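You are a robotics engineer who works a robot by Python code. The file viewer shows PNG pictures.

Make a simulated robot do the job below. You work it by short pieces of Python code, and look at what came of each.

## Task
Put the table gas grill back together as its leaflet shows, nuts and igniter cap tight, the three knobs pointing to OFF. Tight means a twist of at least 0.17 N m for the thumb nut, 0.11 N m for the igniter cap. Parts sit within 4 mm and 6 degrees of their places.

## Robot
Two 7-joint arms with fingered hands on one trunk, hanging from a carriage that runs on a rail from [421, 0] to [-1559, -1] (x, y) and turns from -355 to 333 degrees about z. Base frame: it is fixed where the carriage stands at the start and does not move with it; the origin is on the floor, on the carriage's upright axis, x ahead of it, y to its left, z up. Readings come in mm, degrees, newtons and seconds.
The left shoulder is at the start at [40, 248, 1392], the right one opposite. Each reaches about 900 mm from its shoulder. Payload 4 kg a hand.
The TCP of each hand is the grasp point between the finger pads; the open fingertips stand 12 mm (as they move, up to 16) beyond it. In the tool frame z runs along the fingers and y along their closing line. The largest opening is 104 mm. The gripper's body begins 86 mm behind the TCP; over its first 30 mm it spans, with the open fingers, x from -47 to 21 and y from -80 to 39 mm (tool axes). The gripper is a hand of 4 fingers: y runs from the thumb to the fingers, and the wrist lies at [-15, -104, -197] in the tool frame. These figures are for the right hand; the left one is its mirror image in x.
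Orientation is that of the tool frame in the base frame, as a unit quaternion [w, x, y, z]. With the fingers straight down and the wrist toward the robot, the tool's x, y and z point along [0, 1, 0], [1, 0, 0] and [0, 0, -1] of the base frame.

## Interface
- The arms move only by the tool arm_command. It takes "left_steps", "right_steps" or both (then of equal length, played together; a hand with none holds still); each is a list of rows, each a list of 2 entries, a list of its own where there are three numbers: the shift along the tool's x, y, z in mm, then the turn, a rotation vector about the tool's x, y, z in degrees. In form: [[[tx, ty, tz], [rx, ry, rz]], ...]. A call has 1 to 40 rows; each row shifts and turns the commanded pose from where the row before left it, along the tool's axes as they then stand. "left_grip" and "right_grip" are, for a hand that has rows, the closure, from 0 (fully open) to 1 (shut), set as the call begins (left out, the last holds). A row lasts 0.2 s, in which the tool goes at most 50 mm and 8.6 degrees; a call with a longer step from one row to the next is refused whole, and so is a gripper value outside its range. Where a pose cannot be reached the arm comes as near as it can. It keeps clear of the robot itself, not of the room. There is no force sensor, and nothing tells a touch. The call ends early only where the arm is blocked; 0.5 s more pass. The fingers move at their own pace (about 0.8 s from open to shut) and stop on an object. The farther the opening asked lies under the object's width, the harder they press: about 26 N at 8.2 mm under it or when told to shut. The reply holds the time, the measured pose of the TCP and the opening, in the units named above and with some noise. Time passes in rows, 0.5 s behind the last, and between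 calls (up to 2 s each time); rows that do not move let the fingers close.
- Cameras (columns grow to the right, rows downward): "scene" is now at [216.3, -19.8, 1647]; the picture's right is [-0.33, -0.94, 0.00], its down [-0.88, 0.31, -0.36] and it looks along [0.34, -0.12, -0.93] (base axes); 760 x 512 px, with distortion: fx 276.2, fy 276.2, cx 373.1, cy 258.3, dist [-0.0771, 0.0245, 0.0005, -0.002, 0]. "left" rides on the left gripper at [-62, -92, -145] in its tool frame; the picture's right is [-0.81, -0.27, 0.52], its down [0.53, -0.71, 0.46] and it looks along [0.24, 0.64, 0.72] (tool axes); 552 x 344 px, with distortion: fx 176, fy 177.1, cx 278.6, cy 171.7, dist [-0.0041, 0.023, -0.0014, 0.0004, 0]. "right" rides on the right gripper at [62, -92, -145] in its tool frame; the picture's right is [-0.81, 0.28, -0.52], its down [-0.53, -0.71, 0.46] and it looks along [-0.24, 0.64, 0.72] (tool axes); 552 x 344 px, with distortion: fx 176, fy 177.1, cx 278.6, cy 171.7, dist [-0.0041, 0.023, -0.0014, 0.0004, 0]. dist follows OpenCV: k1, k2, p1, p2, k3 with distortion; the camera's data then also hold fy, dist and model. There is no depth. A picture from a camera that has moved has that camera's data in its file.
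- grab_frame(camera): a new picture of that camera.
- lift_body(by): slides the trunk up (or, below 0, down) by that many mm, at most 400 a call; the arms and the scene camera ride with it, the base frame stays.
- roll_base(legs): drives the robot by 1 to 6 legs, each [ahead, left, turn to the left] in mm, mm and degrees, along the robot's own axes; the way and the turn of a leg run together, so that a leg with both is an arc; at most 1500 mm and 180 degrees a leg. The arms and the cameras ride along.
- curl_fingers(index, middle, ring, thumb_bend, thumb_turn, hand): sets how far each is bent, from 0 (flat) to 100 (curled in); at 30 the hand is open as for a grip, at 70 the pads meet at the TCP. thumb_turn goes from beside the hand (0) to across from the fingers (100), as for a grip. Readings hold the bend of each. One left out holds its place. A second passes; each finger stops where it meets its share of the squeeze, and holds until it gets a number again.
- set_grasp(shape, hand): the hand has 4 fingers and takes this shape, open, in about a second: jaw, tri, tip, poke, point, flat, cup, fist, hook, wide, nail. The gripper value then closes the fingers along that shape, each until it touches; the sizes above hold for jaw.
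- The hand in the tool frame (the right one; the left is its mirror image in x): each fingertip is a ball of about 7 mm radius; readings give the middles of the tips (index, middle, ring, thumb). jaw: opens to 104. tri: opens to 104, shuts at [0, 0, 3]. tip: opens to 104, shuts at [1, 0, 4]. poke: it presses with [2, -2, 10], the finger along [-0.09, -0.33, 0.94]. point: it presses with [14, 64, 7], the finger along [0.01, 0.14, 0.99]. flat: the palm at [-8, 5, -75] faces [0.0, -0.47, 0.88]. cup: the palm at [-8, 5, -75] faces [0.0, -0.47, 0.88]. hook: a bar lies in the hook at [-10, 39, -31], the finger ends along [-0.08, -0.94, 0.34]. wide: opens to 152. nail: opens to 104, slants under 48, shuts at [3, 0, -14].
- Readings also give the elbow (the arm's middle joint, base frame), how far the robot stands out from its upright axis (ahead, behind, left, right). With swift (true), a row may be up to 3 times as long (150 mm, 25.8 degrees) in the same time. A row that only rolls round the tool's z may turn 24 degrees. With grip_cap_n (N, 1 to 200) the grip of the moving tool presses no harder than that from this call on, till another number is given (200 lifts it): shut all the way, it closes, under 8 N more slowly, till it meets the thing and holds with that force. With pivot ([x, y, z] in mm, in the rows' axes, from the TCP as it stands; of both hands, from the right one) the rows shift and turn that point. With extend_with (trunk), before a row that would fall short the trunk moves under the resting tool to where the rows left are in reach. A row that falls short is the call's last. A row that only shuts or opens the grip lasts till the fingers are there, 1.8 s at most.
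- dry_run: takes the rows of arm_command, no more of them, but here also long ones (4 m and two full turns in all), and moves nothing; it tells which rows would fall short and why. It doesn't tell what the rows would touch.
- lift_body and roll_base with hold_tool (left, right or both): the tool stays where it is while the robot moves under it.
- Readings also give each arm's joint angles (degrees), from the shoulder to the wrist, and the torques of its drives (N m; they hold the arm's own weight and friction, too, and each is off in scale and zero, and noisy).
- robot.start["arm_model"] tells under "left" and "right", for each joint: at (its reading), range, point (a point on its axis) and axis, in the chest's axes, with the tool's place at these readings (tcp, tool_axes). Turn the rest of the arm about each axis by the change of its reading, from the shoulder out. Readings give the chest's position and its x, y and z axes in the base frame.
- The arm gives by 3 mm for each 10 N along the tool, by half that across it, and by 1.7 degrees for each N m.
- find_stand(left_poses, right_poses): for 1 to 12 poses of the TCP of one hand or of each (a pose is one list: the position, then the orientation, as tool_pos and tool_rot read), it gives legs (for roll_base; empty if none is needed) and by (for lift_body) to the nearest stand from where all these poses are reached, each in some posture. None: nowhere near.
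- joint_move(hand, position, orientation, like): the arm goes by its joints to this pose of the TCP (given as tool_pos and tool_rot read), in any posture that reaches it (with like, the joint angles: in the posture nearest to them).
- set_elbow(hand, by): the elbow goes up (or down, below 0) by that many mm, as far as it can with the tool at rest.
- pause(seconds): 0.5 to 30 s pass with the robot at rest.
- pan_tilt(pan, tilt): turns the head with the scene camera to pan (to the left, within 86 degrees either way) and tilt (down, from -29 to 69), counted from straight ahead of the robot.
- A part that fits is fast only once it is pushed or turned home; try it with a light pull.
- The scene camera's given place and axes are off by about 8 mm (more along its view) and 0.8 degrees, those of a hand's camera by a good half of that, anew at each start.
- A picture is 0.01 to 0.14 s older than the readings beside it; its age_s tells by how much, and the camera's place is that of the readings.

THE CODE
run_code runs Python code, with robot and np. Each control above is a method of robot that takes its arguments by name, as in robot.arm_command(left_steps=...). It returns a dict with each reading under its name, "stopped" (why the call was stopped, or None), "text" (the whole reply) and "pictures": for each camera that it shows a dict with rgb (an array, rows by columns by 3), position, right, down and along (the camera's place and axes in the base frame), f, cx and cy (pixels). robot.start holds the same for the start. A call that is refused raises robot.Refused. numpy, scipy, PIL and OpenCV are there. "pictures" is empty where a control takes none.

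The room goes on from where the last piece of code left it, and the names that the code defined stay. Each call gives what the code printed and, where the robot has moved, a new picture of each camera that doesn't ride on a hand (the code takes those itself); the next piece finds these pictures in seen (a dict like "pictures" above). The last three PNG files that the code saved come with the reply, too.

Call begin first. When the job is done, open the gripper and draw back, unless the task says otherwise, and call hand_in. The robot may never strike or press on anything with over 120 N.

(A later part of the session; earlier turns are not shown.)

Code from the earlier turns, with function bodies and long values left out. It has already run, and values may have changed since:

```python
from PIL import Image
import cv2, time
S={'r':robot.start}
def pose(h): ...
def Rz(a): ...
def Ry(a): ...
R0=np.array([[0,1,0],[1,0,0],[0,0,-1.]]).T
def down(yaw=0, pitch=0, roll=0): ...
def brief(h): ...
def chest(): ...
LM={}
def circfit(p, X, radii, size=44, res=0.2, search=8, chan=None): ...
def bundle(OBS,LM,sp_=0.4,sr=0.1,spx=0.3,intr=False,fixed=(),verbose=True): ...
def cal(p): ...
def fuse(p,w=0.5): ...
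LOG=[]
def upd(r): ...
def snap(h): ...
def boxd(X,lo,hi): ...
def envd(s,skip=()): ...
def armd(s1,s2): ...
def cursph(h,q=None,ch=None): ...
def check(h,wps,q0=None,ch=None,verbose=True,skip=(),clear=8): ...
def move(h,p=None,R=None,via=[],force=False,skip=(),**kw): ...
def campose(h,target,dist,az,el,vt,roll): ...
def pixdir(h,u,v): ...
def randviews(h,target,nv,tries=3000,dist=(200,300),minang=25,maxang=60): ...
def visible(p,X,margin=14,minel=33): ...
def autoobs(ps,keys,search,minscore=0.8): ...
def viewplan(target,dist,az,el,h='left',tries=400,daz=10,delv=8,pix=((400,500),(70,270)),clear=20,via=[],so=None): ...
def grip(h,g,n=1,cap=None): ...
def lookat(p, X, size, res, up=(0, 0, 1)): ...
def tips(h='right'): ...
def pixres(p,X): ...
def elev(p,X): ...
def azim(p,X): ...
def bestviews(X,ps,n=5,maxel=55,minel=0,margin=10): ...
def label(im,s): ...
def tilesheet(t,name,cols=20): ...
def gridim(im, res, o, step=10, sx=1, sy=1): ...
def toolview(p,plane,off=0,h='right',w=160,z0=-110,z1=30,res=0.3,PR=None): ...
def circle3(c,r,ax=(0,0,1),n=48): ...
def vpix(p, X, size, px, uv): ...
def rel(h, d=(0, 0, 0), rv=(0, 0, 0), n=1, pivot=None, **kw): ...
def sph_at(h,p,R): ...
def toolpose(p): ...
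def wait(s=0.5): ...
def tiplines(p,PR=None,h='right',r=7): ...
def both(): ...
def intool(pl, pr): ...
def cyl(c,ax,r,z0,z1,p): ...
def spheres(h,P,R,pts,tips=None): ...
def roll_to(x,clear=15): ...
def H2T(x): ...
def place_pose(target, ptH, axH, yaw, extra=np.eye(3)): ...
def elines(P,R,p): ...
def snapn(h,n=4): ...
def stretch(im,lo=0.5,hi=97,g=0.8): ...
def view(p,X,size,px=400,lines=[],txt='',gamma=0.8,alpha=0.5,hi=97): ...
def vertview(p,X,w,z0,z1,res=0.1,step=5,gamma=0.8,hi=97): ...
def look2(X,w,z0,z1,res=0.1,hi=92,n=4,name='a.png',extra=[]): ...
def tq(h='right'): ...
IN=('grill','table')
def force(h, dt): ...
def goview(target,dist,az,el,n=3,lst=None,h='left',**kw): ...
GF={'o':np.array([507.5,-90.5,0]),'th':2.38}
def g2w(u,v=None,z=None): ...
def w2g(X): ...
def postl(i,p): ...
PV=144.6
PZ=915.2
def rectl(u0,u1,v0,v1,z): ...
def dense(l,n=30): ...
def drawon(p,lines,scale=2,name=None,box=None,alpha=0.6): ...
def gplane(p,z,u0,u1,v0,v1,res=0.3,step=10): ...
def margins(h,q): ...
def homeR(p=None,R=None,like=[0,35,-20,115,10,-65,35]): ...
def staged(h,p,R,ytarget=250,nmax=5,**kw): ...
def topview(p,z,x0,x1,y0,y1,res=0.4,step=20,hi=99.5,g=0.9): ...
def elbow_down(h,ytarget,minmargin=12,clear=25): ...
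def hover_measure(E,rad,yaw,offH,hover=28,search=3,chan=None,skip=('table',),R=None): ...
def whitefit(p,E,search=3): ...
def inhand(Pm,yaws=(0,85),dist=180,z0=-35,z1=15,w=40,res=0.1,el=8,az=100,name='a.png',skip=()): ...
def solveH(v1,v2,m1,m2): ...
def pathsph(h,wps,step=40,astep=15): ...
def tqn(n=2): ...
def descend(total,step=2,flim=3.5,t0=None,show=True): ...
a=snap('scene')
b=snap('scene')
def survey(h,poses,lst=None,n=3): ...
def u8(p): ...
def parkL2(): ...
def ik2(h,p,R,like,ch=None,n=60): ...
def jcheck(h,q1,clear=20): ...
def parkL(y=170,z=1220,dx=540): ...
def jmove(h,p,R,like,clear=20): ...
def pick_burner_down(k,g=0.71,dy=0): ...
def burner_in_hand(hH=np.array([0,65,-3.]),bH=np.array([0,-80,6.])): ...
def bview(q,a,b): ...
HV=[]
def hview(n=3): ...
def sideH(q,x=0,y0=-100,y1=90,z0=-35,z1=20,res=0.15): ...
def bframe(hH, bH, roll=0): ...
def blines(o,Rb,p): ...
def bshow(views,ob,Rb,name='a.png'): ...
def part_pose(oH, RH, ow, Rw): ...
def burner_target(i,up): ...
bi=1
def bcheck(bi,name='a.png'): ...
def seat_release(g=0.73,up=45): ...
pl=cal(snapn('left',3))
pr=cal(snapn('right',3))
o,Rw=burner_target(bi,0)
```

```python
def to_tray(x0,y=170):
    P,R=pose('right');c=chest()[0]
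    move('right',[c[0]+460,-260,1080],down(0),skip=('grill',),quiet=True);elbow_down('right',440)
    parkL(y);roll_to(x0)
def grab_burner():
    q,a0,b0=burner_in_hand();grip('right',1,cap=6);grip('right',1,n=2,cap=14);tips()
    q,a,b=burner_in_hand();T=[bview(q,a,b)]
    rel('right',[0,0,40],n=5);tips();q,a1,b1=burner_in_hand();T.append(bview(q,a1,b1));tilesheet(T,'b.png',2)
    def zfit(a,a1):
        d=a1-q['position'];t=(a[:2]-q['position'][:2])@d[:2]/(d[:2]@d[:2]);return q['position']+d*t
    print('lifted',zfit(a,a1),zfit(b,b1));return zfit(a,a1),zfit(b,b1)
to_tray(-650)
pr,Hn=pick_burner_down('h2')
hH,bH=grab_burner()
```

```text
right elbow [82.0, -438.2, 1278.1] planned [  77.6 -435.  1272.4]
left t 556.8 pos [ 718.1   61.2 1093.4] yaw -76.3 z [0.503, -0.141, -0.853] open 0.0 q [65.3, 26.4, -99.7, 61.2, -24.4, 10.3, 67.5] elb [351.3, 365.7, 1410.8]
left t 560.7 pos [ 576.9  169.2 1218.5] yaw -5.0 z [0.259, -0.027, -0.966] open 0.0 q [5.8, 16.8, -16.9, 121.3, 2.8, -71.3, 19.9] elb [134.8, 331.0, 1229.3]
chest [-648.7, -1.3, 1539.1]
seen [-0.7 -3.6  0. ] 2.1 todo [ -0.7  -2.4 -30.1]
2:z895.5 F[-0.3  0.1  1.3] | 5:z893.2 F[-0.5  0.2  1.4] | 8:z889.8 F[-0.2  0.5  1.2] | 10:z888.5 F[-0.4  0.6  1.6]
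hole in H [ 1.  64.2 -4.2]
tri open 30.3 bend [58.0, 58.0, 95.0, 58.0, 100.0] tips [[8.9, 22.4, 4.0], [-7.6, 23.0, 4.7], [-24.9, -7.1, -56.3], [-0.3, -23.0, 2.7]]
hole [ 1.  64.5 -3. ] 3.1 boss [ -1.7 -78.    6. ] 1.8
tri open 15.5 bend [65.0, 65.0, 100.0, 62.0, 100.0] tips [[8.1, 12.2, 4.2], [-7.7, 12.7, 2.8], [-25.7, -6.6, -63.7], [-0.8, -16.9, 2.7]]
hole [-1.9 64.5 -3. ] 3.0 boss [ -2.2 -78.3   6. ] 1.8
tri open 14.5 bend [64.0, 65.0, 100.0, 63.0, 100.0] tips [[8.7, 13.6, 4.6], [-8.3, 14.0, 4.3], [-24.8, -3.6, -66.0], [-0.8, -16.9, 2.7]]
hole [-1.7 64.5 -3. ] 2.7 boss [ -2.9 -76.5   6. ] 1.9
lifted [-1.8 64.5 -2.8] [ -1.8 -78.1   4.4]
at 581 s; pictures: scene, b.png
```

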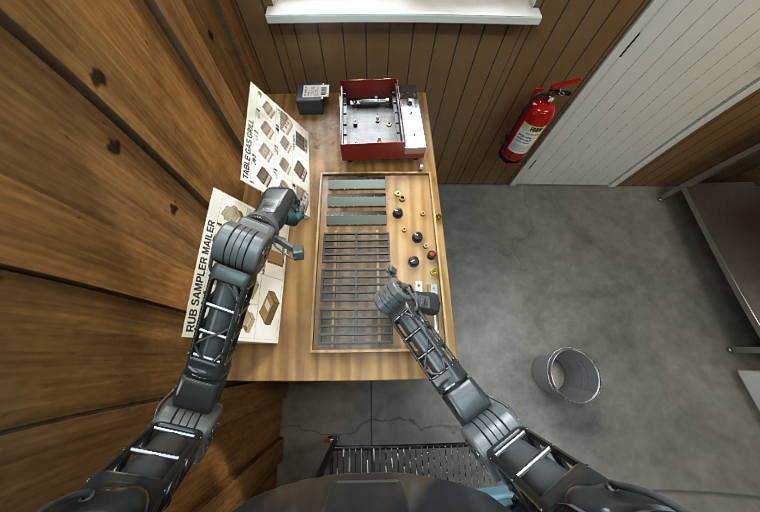

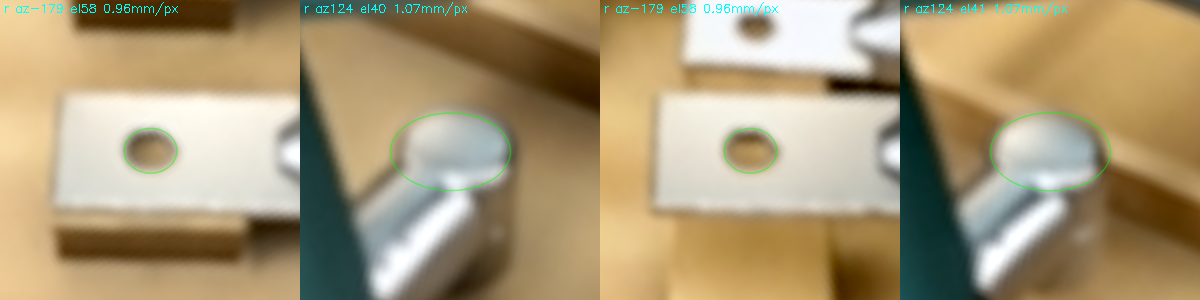

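```python
def burner_carry():
    P,_=pose('right')
    move('right',[-200,-230,1070],down(0),via=[([P[0]+8,P[1]-10,965],down(-88)),([-230,-210,1000],down(-40))],skip=('table',),quiet=True)
    roll_to(30)
    Pm=np.array([500,-190,1130.]);move('right',Pm,down(0),quiet=True)
    so=np.vstack([cursph('right'),pathsph('right',[(Pm+[-10,-20,0],down(85))])])
    v=viewplan(Pm+[0,-10,-10],235,112,-3,pix=((410,440),(140,200)),daz=10,delv=6,clear=15,tries=4000,so=so)
    move('left',*v,step=25,astep=6,quiet=True);HV.clear()
    qr,ql=hview();HV.append(ql)
    move('right',Pm+[-10,-20,0],down(85),quiet=True);qr,ql=hview();HV.append(ql);return qr
qr=burner_carry()
hH=np.array([-0.8,64.7,-4.0]);bH=np.array([-0.8,-80,2.8]);ob,Rb=bframe(hH,bH)
def bshow(views,ob,Rb,name='a.png'):
    T=[view(q,ob+Rb@c,44,300,blines(ob,Rb,q),hi=99,alpha=0.4) for c in([0,0,0],[0,-145,-4]) for q in views];tilesheet(T,name,len(views))
bshow([qr]+HV,ob,Rb)
```

```text
chest [22.1, -0.5, 1538.9]
at 597 s; pictures: scene, a.png
```

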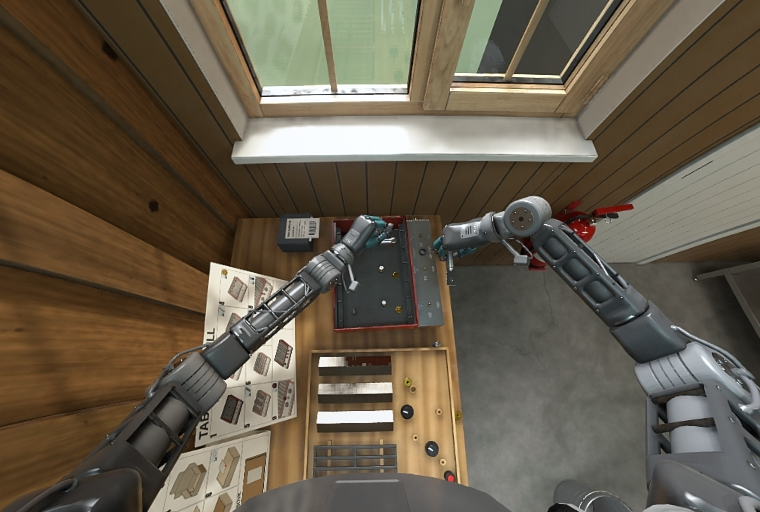

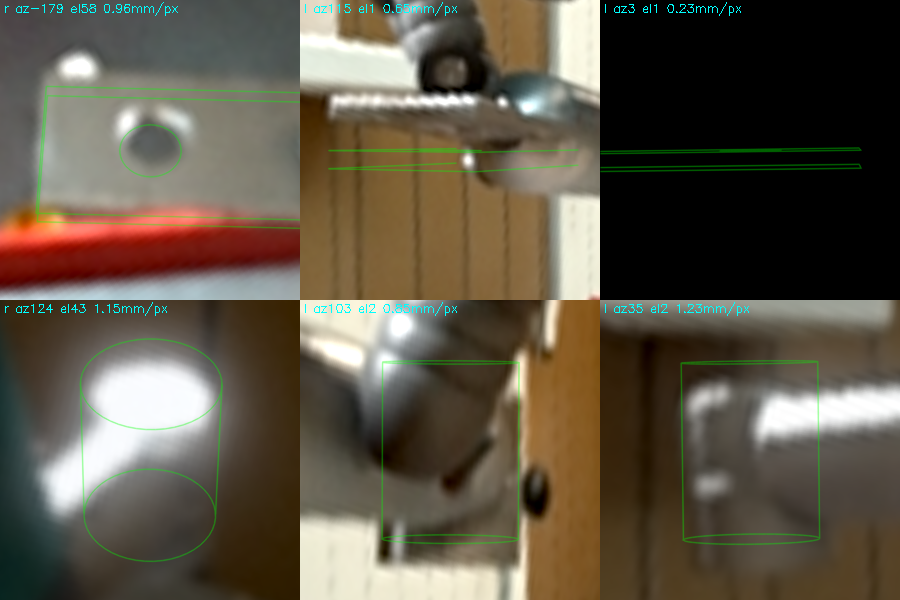

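```python
grip('right',1,n=2,cap=22);tips()
move('right',[515,-215,1130],down(45),quiet=True);qr,qa=hview()
move('right',[500,-190,1140],down(0),quiet=True);qr,qb=hview();tips()
hH=np.array([-1.5,64.7,2.0]);bH=np.array([-0.8,-80,-0.5]);ob,Rb=bframe(hH,bH)
def bshow(views,ob,Rb,name='a.png'):
    T=[view(q,ob+Rb@c,50,400,blines(ob,Rb,q),hi=99,alpha=0.4) for c in([0,0,0],[0,-145,-4]) for q in views];tilesheet(T,name,len(views))
bshow([qr,qb,qa],ob,Rb)
```

```text
tri open 11.7 bend [65.0, 65.0, 100.0, 63.0, 100.0] tips [[9.3, 13.4, 4.1], [-8.8, 14.4, 3.7], [-24.8, -3.6, -66.0], [0.0, -16.0, 3.3]]
tri open 11.8 bend [65.0, 65.0, 100.0, 63.0, 100.0] tips [[8.7, 14.1, 4.4], [-10.4, 12.6, 3.5], [-24.8, -3.6, -66.0], [-0.9, -17.5, 2.2]]
at 602 s; pictures: scene, a.png
```

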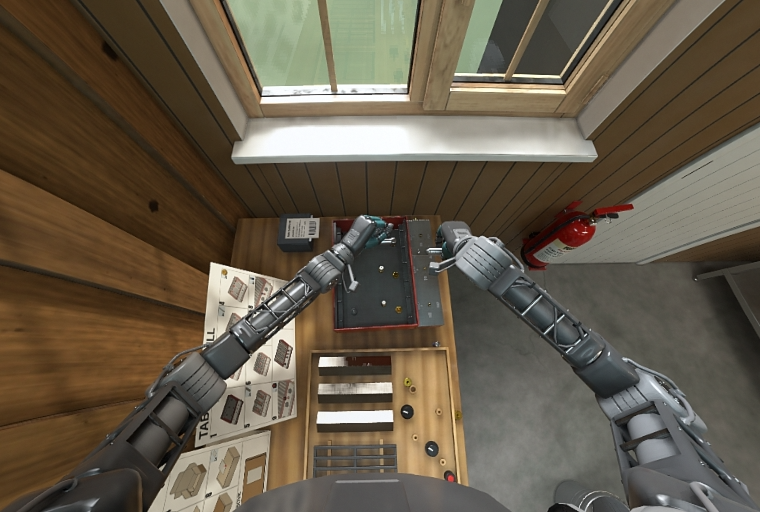

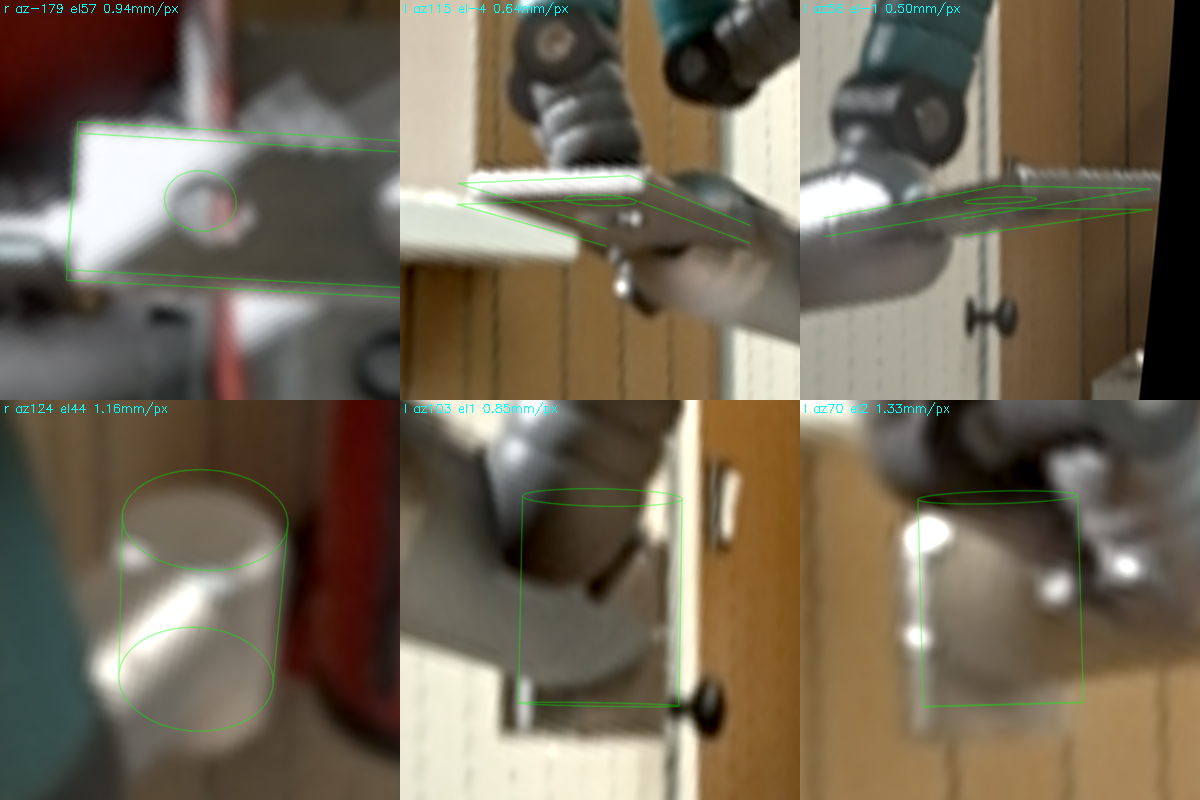

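```python
hH=np.array([-3.5,65,3.6]);bH=np.array([1.2,-78.9,-4.2]);ob,Rb=bframe(hH,bH);bi=0
p,R=part_pose(ob,Rb,*burner_target(bi,24));print(p,np.round(R[:,2],3).tolist())
wps=[(p+[-10,-30,110],R),(p+[0,0,70],R),(p+[0,0,-24],R)];so=pathsph('right',wps)
ST=g2w(116.4*bi,PV,PZ)
v=viewplan(ST+[0,-10,12],185,100,58,pix=((410,460),(120,220)),daz=20,delv=5,clear=15,tries=4000,so=so);print(v)
if v is not None:
    grip('right',1,n=1,cap=13)
    move('left',*v,step=35,astep=8)
    move('right',p+[0,0,14],R,via=[(p+[-10,-30,110],R),(p+[0,0,70],R)],skip=IN,step=25)
    pr,pl=bcheck(bi);tips()
```

```text
[505.6 -10.8 945.6] [0.005, -0.115, -0.993]
(array([ 612.8,   37.3, 1015.3]), array([[ 0.9,  0.1,  0.4],
       [ 0.3, -0.9, -0.4],
       [ 0.3,  0.4, -0.8]]))
left t 605.0 pos [ 611.9   38.9 1014.8] yaw -82.8 z [0.416, -0.373, -0.83] open 0.0 q [52.4, 27.1, -96.0, 58.8, 5.6, 24.5, 31.6] elb [301.0, 368.8, 1354.4]
right t 608.1 pos [505.6 -12.1 959.2] yaw 0.8 z [0.005, -0.114, -0.993] open 11.8 q [21.6, 9.7, -61.6, 77.2, -12.7, -65.9, 62.9] elb [192.3, -277.3, 1242.1]
hole-stud [-0.2 -1.1 40.2] boss-jet [ 0.3 -1.5 37.3]
tri open 11.8 bend [65.0, 65.0, 100.0, 63.0, 100.0] tips [[9.1, 12.5, 5.1], [-8.9, 13.4, 3.8], [-24.8, -3.6, -66.0], [-0.1, -16.1, 3.1]]
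at 609 s; pictures: scene, a.png
```

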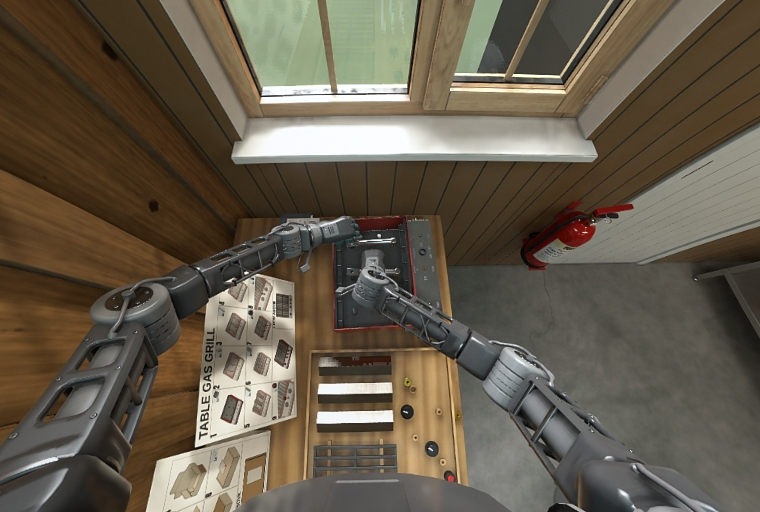

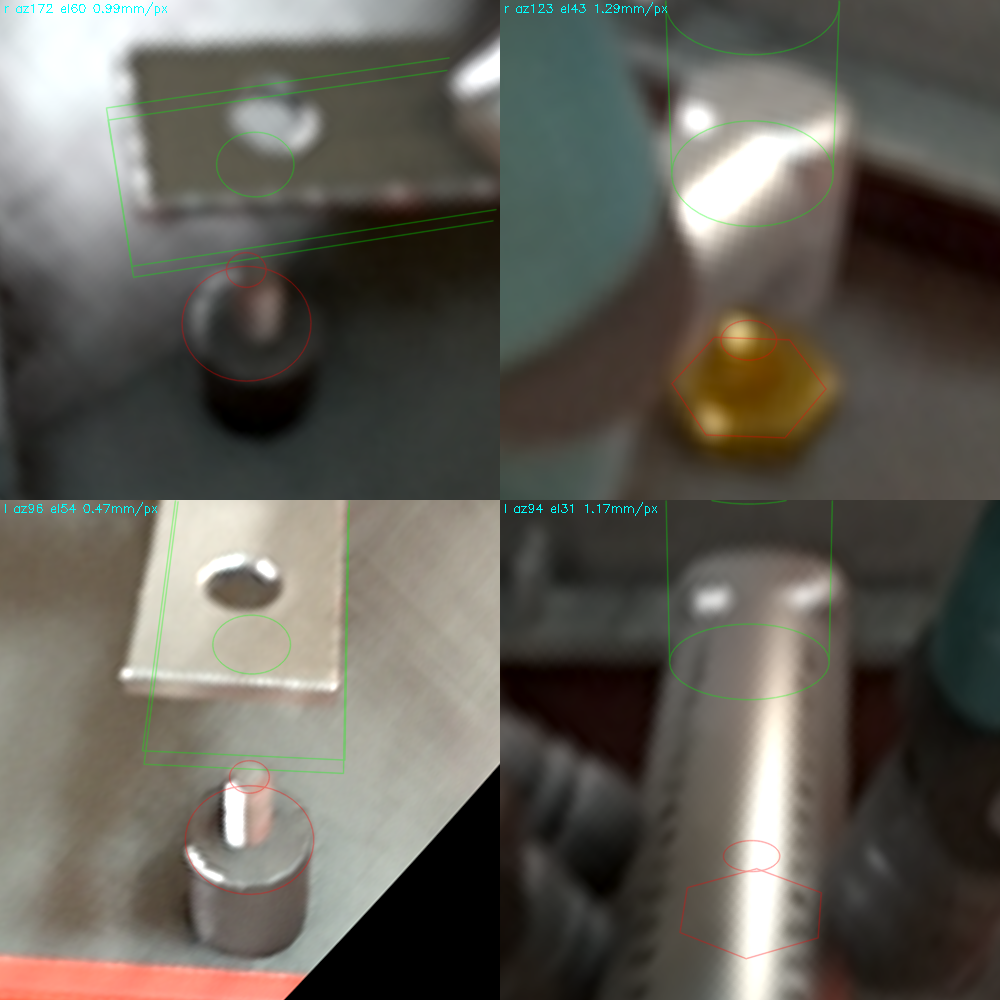

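```python
t0=tq();rel('right',[0.7,-1.5,-7],n=2,grip_cap_n=9,grip=1.0);print(force('right',tq()-t0))
for i in range(3):
    rel('right',[0,0,-3.5],rv=[2.0,0,0],n=1);F=force('right',tq()-t0);print(pose('right')[0],F)
    if F[2]>5: break
pr,pl=bcheck(bi);tips();brief('right')
```

```text
[-0.5 -0.5  1.1]
[507.5 -13.5 948.8] [-0.  -1.   0.7]
[506.4 -12.5 945.5] [-0.7 -1.6  1.3]
[507.1 -12.  941. ] [-1.2 -2.   2.5]
hole-stud [ 1.1 -1.4 29.9] boss-jet [ 1.4  0.9 11.5]
tri open 13.8 bend [65.0, 65.0, 100.0, 63.0, 100.0] tips [[10.1, 12.9, 5.0], [-9.1, 13.1, 4.2], [-24.8, -3.6, -66.0], [-0.1, -16.1, 3.1]]
right t 612.5 pos [507.  -11.7 940.9] yaw 0.6 z [0.003, -0.006, -1.0] open 13.8 q [20.0, 11.2, -60.0, 75.9, -11.0, -58.0, 65.0] elb [186.0, -286.4, 1240.8]
at 613 s; pictures: scene, a.png
```

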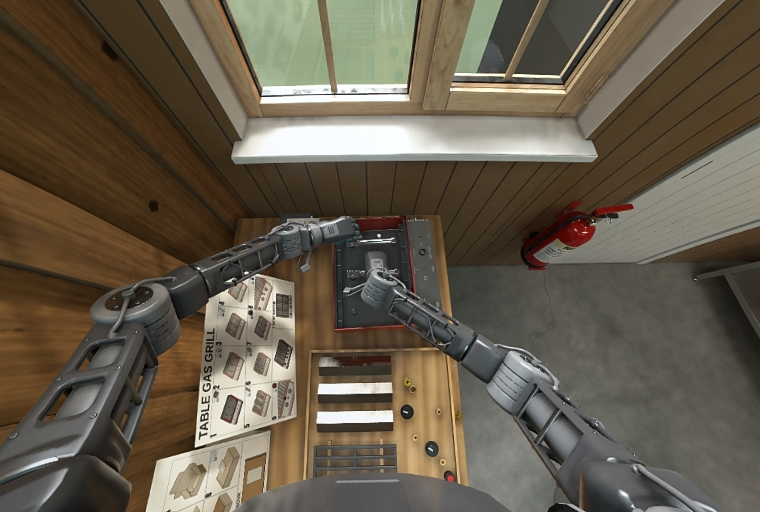

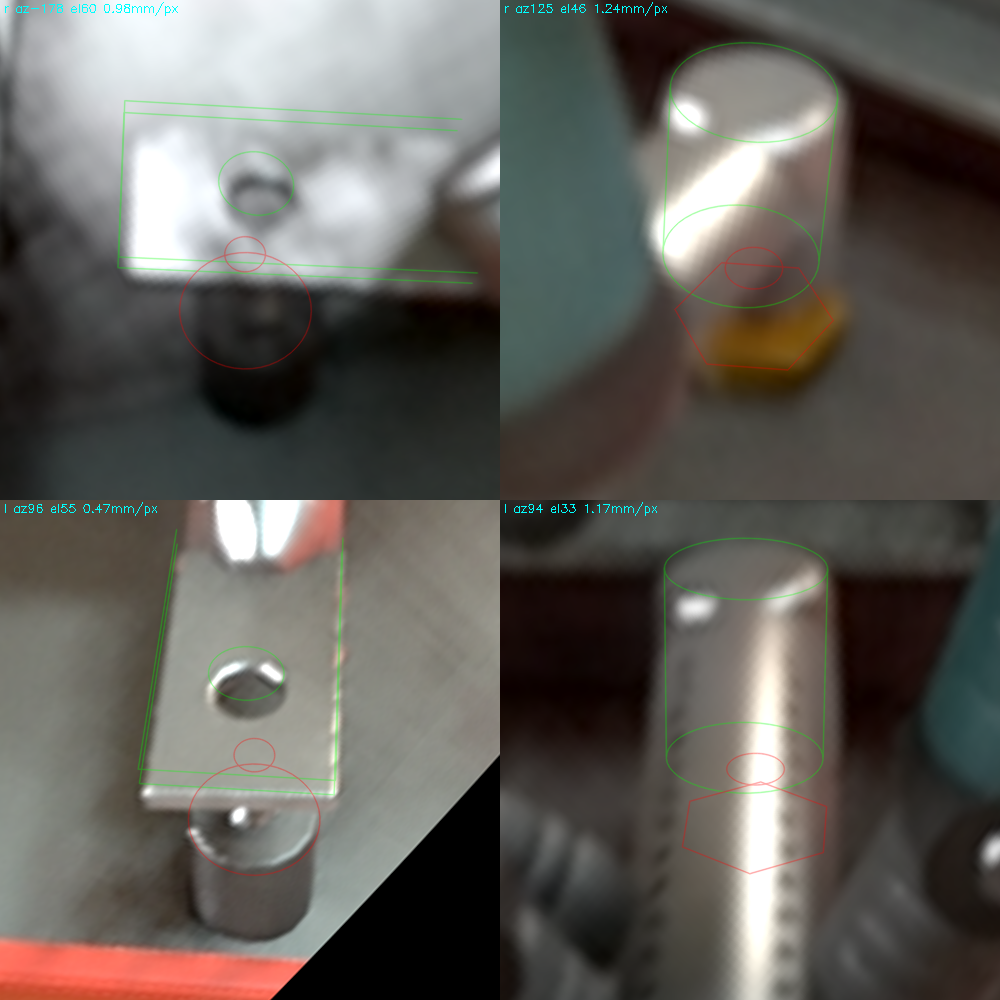

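```python
rel('right',[-0.7,-0.6,0])
dn,F=descend(24,2,5.0,t0);tips()
pr,pl=bcheck(bi)
```

```text
2:z938.6 F[-1.3 -1.9  3.2] | 4:z937.6 F[-1.6 -3.4  2.9] | 6:z934.8 F[-1.4 -3.2  3. ] | 8:z935.1 F[-0.9 -0.9  3.1] | 10:z932.5 F[-0.  -1.1  2.2] | 12:z929.9 F[-0.6 -0.8  2.8] | 14:z928.2 F[-0.3 -0.8  2.3] | 16:z926.7 F[0.5 0.5 2.3] | 18:z925.4 F[-0.1 -0.2  3.9] | 20:z924.8 F[ 0.3 -0.   6.7]
tri open 13.0 bend [65.0, 66.0, 100.0, 63.0, 100.0] tips [[9.1, 12.7, 5.6], [-9.1, 13.1, 4.2], [-24.8, -3.6, -66.0], [0.2, -18.8, 2.6]]
hole-stud [ 1.1 -1.9 12.8] boss-jet [ 1.5  0.5 -5.9]
at 620 s; pictures: scene, a.png
```

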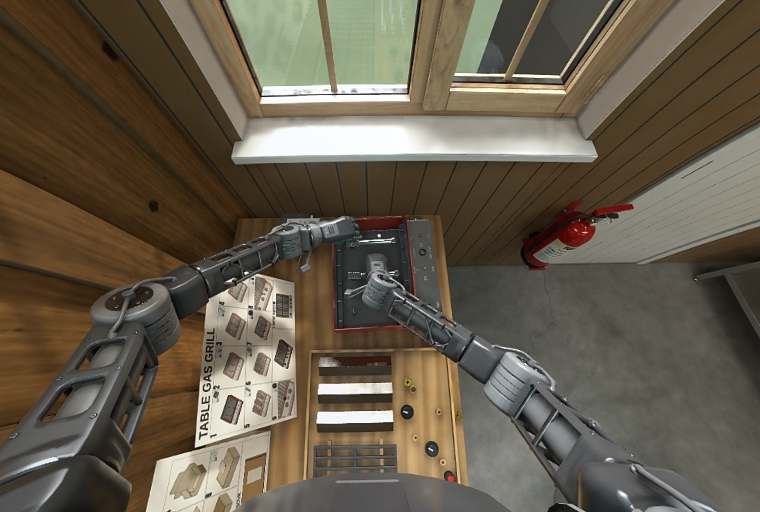

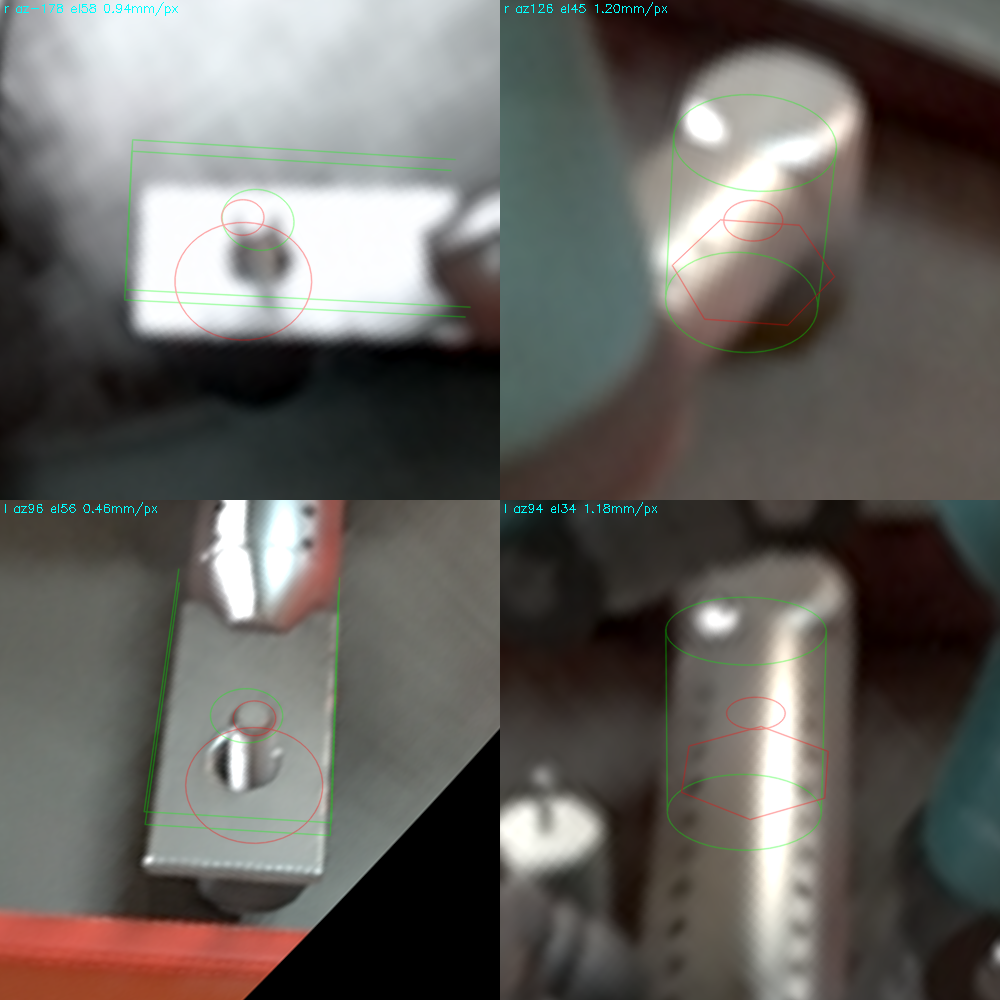

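```python
rel('right',[0,0,1.5]);grip('right',0.73,n=2);rel('right',[0,0,45],n=5)
move('right',[480,-90,1040],None,via=[(pose('right')[0]+[-8,-5,40],None)],skip=IN)
def bfinal(bi):
    wait();pl=cal(snapn('left',3));pr=cal(snapn('right',3));o,Rw=burner_target(bi,0)
    tilesheet([view(q,o+Rw@c,60,300,blines(o,Rw,q),hi=98,alpha=0.35) for q in(pr,pl) for c in([0,0,0],[0,-145,-5])],'a.png')
bfinal(bi)
```

```text
right t 624.3 pos [ 479.8  -89.2 1041.2] yaw 0.6 z [0.006, -0.003, -1.0] open 27.0 q [15.7, 28.5, -54.7, 105.3, -2.4, -69.9, 59.3] elb [159.0, -380.8, 1259.6]
at 625 s; pictures: scene, a.png
```

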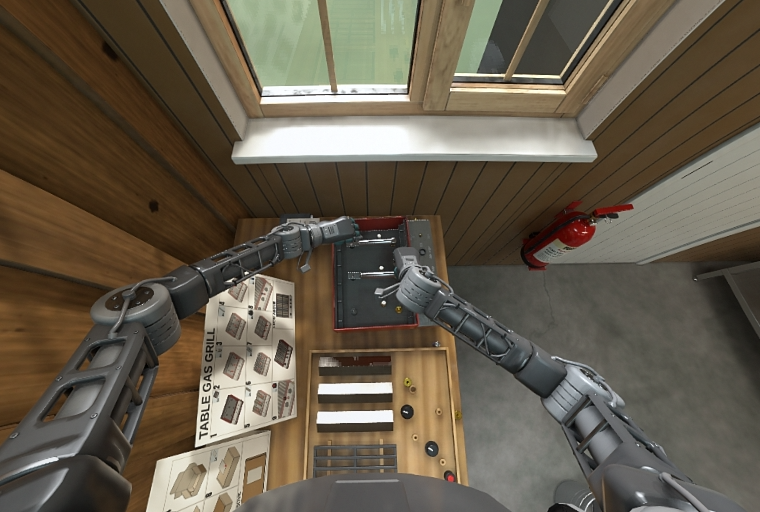

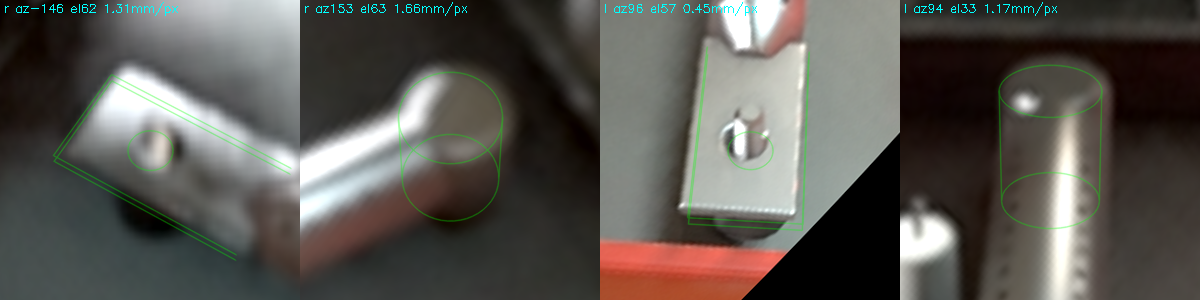

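```python
def pick_burner_down(k,g=0.74,dy=0.7,dx=68.5,z=886.3):
    Hh=LM[k].copy();R=down(-90);G=np.array([Hh[0]-dx,Hh[1]-0.2+dy,z])
    grip('right',g,n=1);move('right',G+[0,0,90],R,via=[([G[0]+50,-220,1020],down(-30))],quiet=True);wait()
    move('right',G+[0,0,30],R,skip=('table',),step=15,quiet=True);wait()
    pr=cal(snapn('right',3));P,Rm=toolpose(pr);Hn,s=circfit(pr,Hh,[(4.3,1)],search=4);d=G+(Hn-Hh)-P;print('seen',Hn-Hh,round(s,1),'todo',d)
    assert np.linalg.norm(d[:2])<5
    rel('right',[d[0],d[1],0]);t0=tqn(2);rel('right',[0,0,d[2]+12],n=3);descend(12,2,3,t0)
    wait();pr=cal(snapn('right',3));P,Rm=toolpose(pr);Hn,s=circfit(pr,Hh,[(4.3,1)],search=4);hh=R0@Rm.T@(Hn-P);print('hole in H',hh,P);tips()
    return pr,Hn
to_tray(-650)
pr,Hn=pick_burner_down('h3')
q,a,b=burner_in_hand(np.array([0,68.5,-2.2]),np.array([0,-76.5,6.7]));print(np.linalg.norm(a-b))
Image.fromarray(view(pr,pose('right')[0],170,600,[circle3(Hn,4.5)]+tiplines(pr,toolpose(pr)),hi=99.9)).save('a.png')
```

```text
right elbow [64.6, -438.3, 1272.4] planned [  65.1 -435.5 1271.5]
left t 628.8 pos [ 612.1   39.1 1089. ] yaw -82.7 z [0.414, -0.372, -0.831] open 0.0 q [61.5, 35.0, -100.2, 75.0, 5.1, 16.9, 38.6] elb [309.1, 407.2, 1399.2]
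left t 632.8 pos [ 562.   170.2 1219.1] yaw -5.0 z [0.261, -0.027, -0.965] open 0.0 q [5.5, 17.4, -17.0, 121.4, 2.9, -70.8, 20.5] elb [124.0, 337.3, 1230.6]
chest [-654.6, 0.3, 1539.1]
seen [4.3 4.6 0. ] 0.9 todo [  4.6   4.4 -29.6]
Traceback (most recent call last):
  File "code109", line 12, in <module>
    pr,Hn=pick_burner_down('h3')
          ~~~~~~~~~~~~~~~~^^^^^^
  File "code109", line 7, in pick_burner_down
    assert np.linalg.norm(d[:2])<5
           ^^^^^^^^^^^^^^^^^^^^^^^
AssertionError
at 643 s; pictures: scene
```

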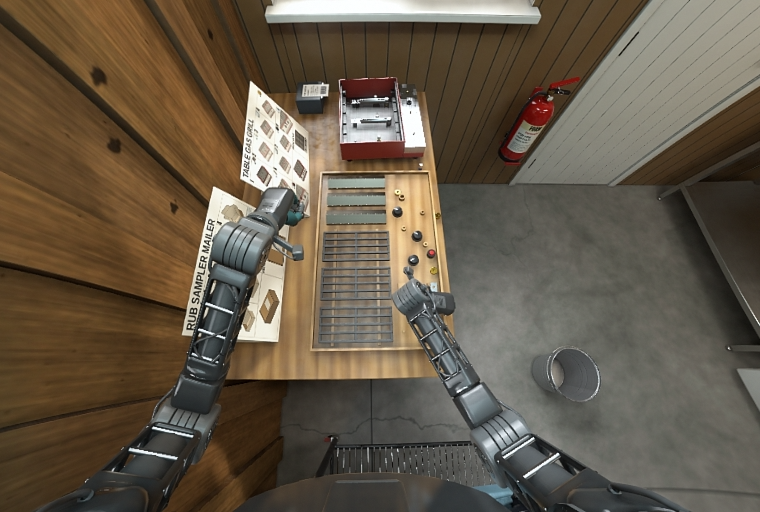

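```python
pr=cal(snapn('right',3))
a=topview(pr,884,-370,-170,-260,-140,0.33,10);b=view(pr,pose('right')[0]+[0,0,-25],190,a.shape[0],[circle3(LM['h3'],4.5),circle3(LM['b3'],10)],hi=99.9)
Image.fromarray(np.hstack([a,cv2.resize(b,(a.shape[0],a.shape[0]))])).save('a.png')
```

```text
at 643 s; pictures: a.png
```

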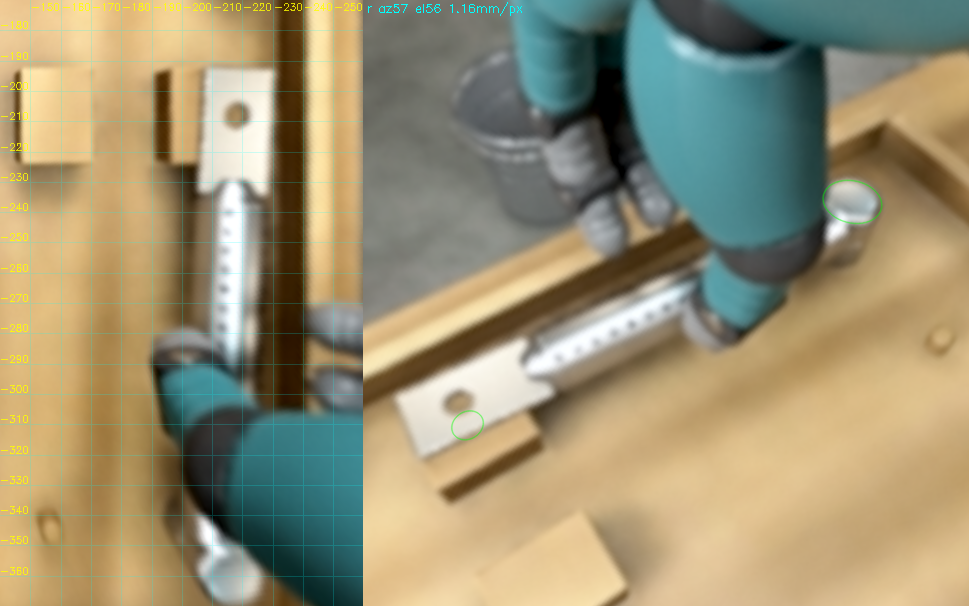

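```python
Hn,s=circfit(pr,np.array([-207.5,-218,884.2]),[(4.3,1)],search=3);print(Hn,s)
rel('right',[0,0,30],n=2)
upd(robot.set_grasp(shape='poke',hand='right'));tips()
R=down(-70);tp=np.array(S['r']['right_fingertips'][0]);G=Hn-R@tp+[0,0,7.3]
move('right',G+[0,0,25],R,skip=('table',),step=15);wait();move('right',G+[0,0,6],R,skip=('table',),step=15)
dn,F=descend(12,1.5,1.8)
wait();pr=cal(snapn('right',2));T=[view(pr,Hn,70,350,hi=99.9)]
rel('right',[0,12,0],n=6);rel('right',[0,0,25],n=2);wait()
pr=cal(snapn('right',2));T.append(view(pr,Hn,70,350,[circle3(LM['h3'],4.5)],hi=99.9));tilesheet(T,'a.png')
```

```text
[-208.1 -218.   884.2] 2.7354753656008386
poke open 0.1 bend [72.0, 90.0, 92.0, 100.0, 86.0] tips [[3.3, -3.8, 0.6], [-8.7, -4.3, -42.2], [-26.1, -6.7, -49.6], [15.4, 3.9, -37.5]]
right t 647.1 pos [-210.9 -224.1  919. ] yaw -70.3 z [-0.002, 0.002, -1.0] open 0.1 q [7.6, 12.5, -36.3, 77.7, -21.1, -86.9, 107.5] elb [-547.0, -301.4, 1223.9]
right t 648.4 pos [-210.8 -220.6  896.5] yaw -70.0 z [0.008, 0.003, -1.0] open 0.1 q [8.2, 11.2, -36.8, 72.8, -22.2, -83.2, 109.4] elb [-543.2, -292.4, 1224.2]
2:z896.5 F[-0.4  0.3  0.8] | 3:z895.7 F[-0.4  0.   1.5] | 4:z892.8 F[-0.5  0.3  2.3]
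at 655 s; pictures: scene, a.png
```

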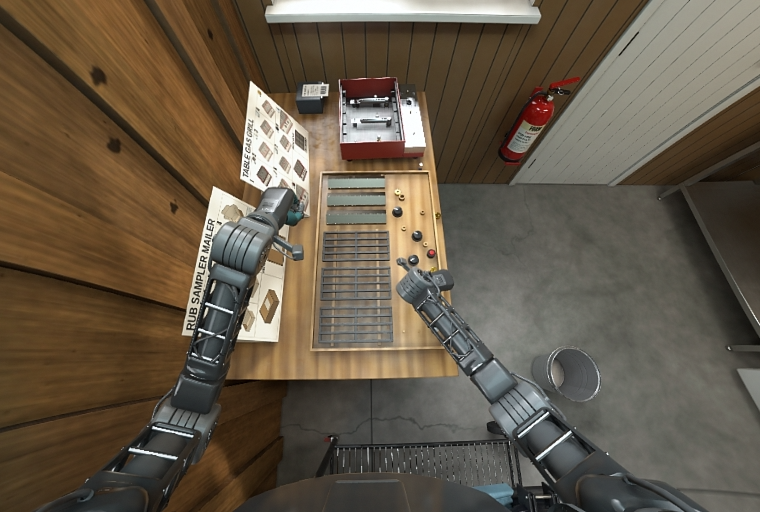

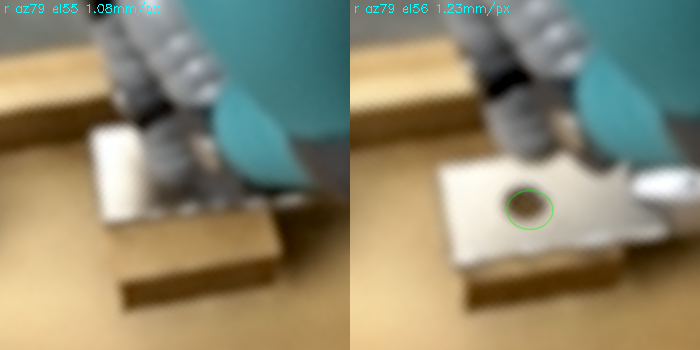

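```python
Hn,s=circfit(pr,np.array([-207.5,-211,884.2]),[(4.3,1)],search=3);print(Hn,s)
G=Hn-R@tp+[0,0,7.3]+[0,-3,0];wait();move('right',G+[0,0,6],R,skip=('table',),step=15)
dn,F=descend(12,1.5,1.6)
rel('right',[-0.7,16,0],n=8);rel('right',[0,0,40],n=3)
upd(robot.set_grasp(shape='tri',hand='right'));grip('right',0.75)
move('right',[-275,-203,925],down(-84),skip=('table',),step=15);wait()
pr=cal(snapn('right',3));Hn,s=circfit(pr,np.array([-208,-197,884.2]),[(4.3,1)],search=6);Bn,s2=circfit(pr,np.array([-352.5,-210.4,893]),[(10,0)],search=3);print(Hn,s,Bn,s2)
Image.fromarray(view(pr,[-275,-203,884],190,600,[circle3(Hn,4.5),circle3(Bn,10)],hi=99.9)).save('a.png')
```

```text
[-206.7 -211.5  884.2] 2.930504227346263
right t 656.3 pos [-209.  -219.5  898.7] yaw -70.0 z [0.001, -0.006, -1.0] open 0.1 q [8.4, 10.3, -36.3, 72.1, -22.9, -83.6, 108.7] elb [-545.8, -288.2, 1222.2]
2:z896.8 F[ 0.4 -0.5 -1. ] | 3:z895.7 F[-0.4 -0.2  0.8] | 4:z894.8 F[-0.5 -1.4  1.5] | 6:z894.7 F[-0.1 -1.1  3.7]
right t 666.9 pos [-273.9 -204.1  924.8] yaw -83.9 z [0.002, 0.002, -1.0] open 24.3 q [-0.1, 8.8, -33.8, 84.4, -25.4, -96.6, 117.8] elb [-589.8, -281.0, 1216.8]
[-210.8 -194.4  884.2] 1.8817929993051072 [-350.1 -211.5  893. ] 2.0377850850190873
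at 667 s; pictures: scene, a.png
```

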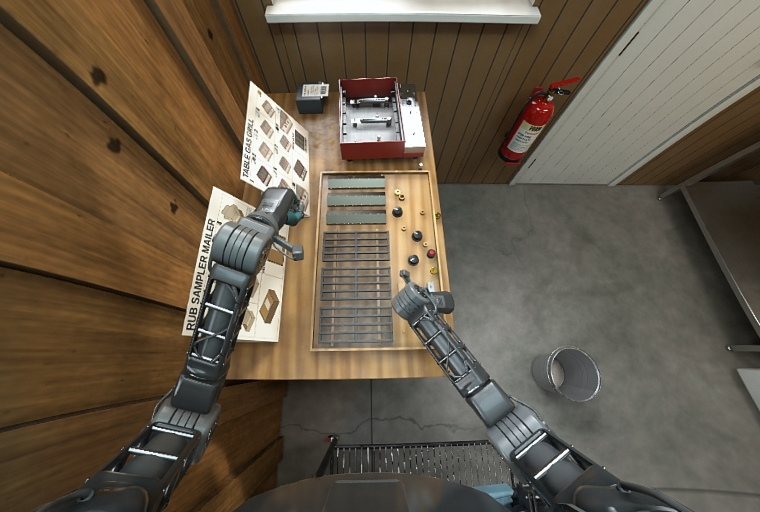

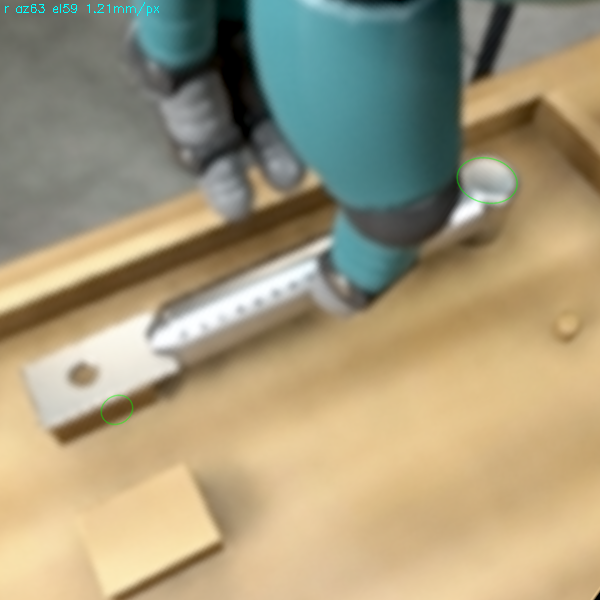

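```python
Hn,s=circfit(pr,np.array([-207,-209,884.2]),[(4.3,1)],search=4);print(Hn,s)
Image.fromarray(topview(pr,884,-370,-170,-260,-140,0.33,10)).save('a.png')
for l in LOG[-14:]: print(l['time'],l['right_tool_pos'],l['right_fingertips'][0])
```

```text
[-205.7 -209.6  884.2] 2.61548994607299
655.0 [-209.2, -208.7, 917.6] [2.4, -0.7, 3.6]
655.5 [-209.2, -208.7, 917.6] [2.4, -0.7, 3.6]
656.3 [-209.0, -219.5, 898.7] [2.4, -0.7, 3.6]
656.8 [-209.1, -219.7, 898.8] [2.4, -0.7, 3.6]
657.4 [-207.9, -220.4, 896.8] [2.4, -0.7, 3.6]
657.8 [-208.5, -218.9, 895.7] [2.4, -0.7, 3.6]
658.3 [-207.6, -220.9, 894.8] [2.9, -2.5, 1.8]
659.0 [-207.8, -219.4, 894.7] [1.8, -1.6, 2.7]
661.1 [-207.0, -204.5, 895.1] [2.4, 0.8, 2.4]
662.2 [-209.1, -203.7, 932.4] [2.6, 1.2, 2.5]
663.1 [-208.7, -203.2, 932.5] [6.9, 52.5, 5.3]
665.4 [-208.7, -203.2, 932.4] [9.4, 20.4, 3.6]
666.9 [-273.9, -204.1, 924.8] [9.4, 20.4, 3.6]
667.4 [-273.9, -204.1, 924.8] [9.4, 20.4, 3.6]
at 667 s; pictures: a.png
```

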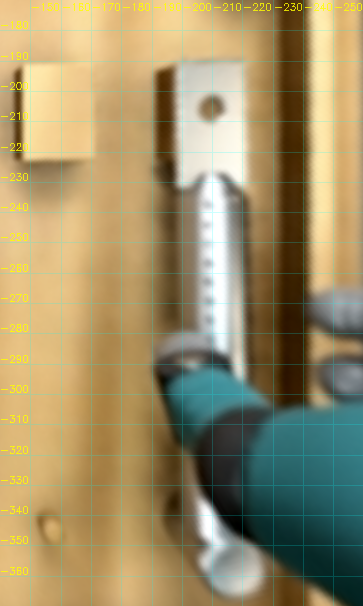

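```python
P,_=toolpose(pr);G=np.array([Hn[0]-69,-210.2+1.8,892.5]);d=G-P
rel('right',[d[0],d[1],0],rv=[0,0,-4],n=2);t0=tqn(2);rel('right',[0,0,d[2]+8],n=3);descend(8,2,2.5,t0)
rel('right',[0,10,0],rv=[0,0,4],n=6);print(force('right',tq()-t0));rel('right',[0,-1.5,0]);wait()
pr=cal(snapn('right',3));Hn,s=circfit(pr,np.array([-207,-196,884.2]),[(4.3,1)],search=5);print(Hn,s,toolpose(pr)[0]);brief('right')
Image.fromarray(view(pr,[-275,-203,884],190,600,[circle3(Hn,4.5)]+tiplines(pr,toolpose(pr)),hi=99.9)).save('a.png')
```

```text
2:z899.0 F[ 0.6 -0.6 -0.8] | 4:z896.5 F[-0.4 -0.9 -0.4] | 6:z896.3 F[-0.3 -0.6  0. ] | 8:z894.8 F[-0.2 -0.5 -0.2]
[ 0.  -1.   0.4]
[-208.2 -196.1  884.2] 3.395503483471973 [-275.9 -199.1  893.2]
right t 674.5 pos [-276.2 -200.   893.4] yaw -84.3 z [-0.002, -0.0, -1.0] open 24.3 q [1.6, 7.0, -34.5, 76.8, -25.5, -92.5, 120.7] elb [-577.6, -270.7, 1218.1]
at 674 s; pictures: scene, a.png
```

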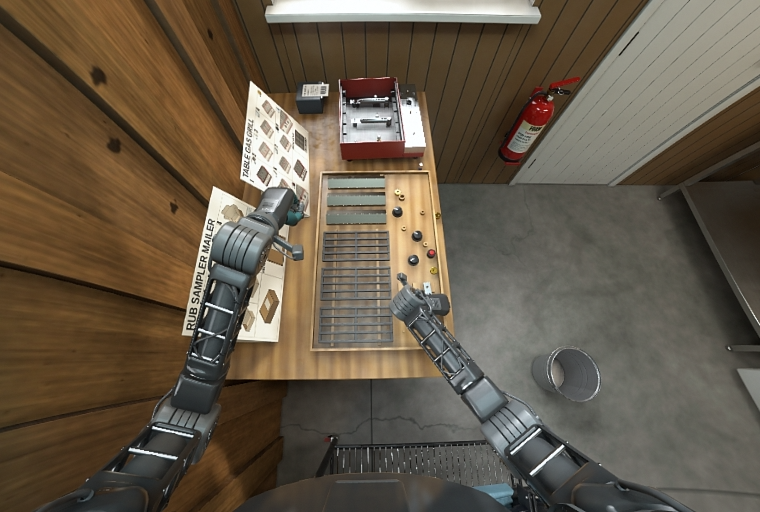

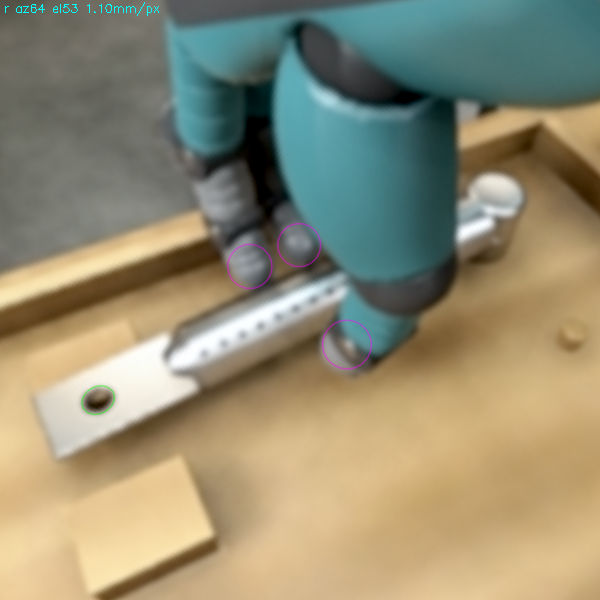

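```python
rel('right',[0,-1.8,0]);descend(7,1.75,3,t0);wait();print(toolpose(cal(snap('right')))[0])
h0,b0=np.array([0,68.5,-2.2]),np.array([0,-76.5,6.7])
q,a,b=burner_in_hand(h0,b0);grip('right',1,cap=6);grip('right',1,n=2,cap=10);tips()
q,a,b=burner_in_hand(h0,b0);T=[bview(q,a,b)]
rel('right',[0,0,40],n=5);tips();q,a1,b1=burner_in_hand(h0,b0);T.append(bview(q,a1,b1));tilesheet(T,'b.png',2)
def zfit(q,a,a1):
    d=a1-q['position'];t=(a[:2]-q['position'][:2])@d[:2]/(d[:2]@d[:2]);return q['position']+d*t
print(zfit(q,a,a1),zfit(q,b,b1),np.linalg.norm(a-b))
```

```text
2:z892.4 F[ 0.1 -0.8 -0.7] | 4:z888.4 F[-0.2 -1.1 -0.7] | 5:z888.3 F[-0.5 -0.5  0.5] | 7:z886.3 F[-0.2 -0.6 -0.1]
[-275.4 -201.2  886.6]
hole [ 2.2 67.8 -2.2] 3.5 boss [ -0.2 -77.    6.7] 2.2
tri open 15.0 bend [64.0, 64.0, 100.0, 64.0, 100.0] tips [[8.5, 14.1, 4.0], [-9.4, 15.7, 4.2], [-25.1, -6.1, -65.1], [0.1, -15.4, 2.9]]
hole [-0.6 67.7 -2.2] 3.7 boss [  2.1 -76.8   6.7] 2.3
tri open 15.1 bend [64.0, 64.0, 100.0, 64.0, 100.0] tips [[8.5, 14.1, 4.0], [-9.4, 15.7, 4.2], [-25.0, -3.9, -65.6], [0.1, -15.4, 2.9]]
hole [ 1.  67.8 -2.2] 2.5 boss [ -0.5 -75.3   6.7] 2.0
[-0.5 67.7  0.1] [  1.1 -77.5   4.4] 144.84706590055598
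at 682 s; pictures: scene, b.png
```

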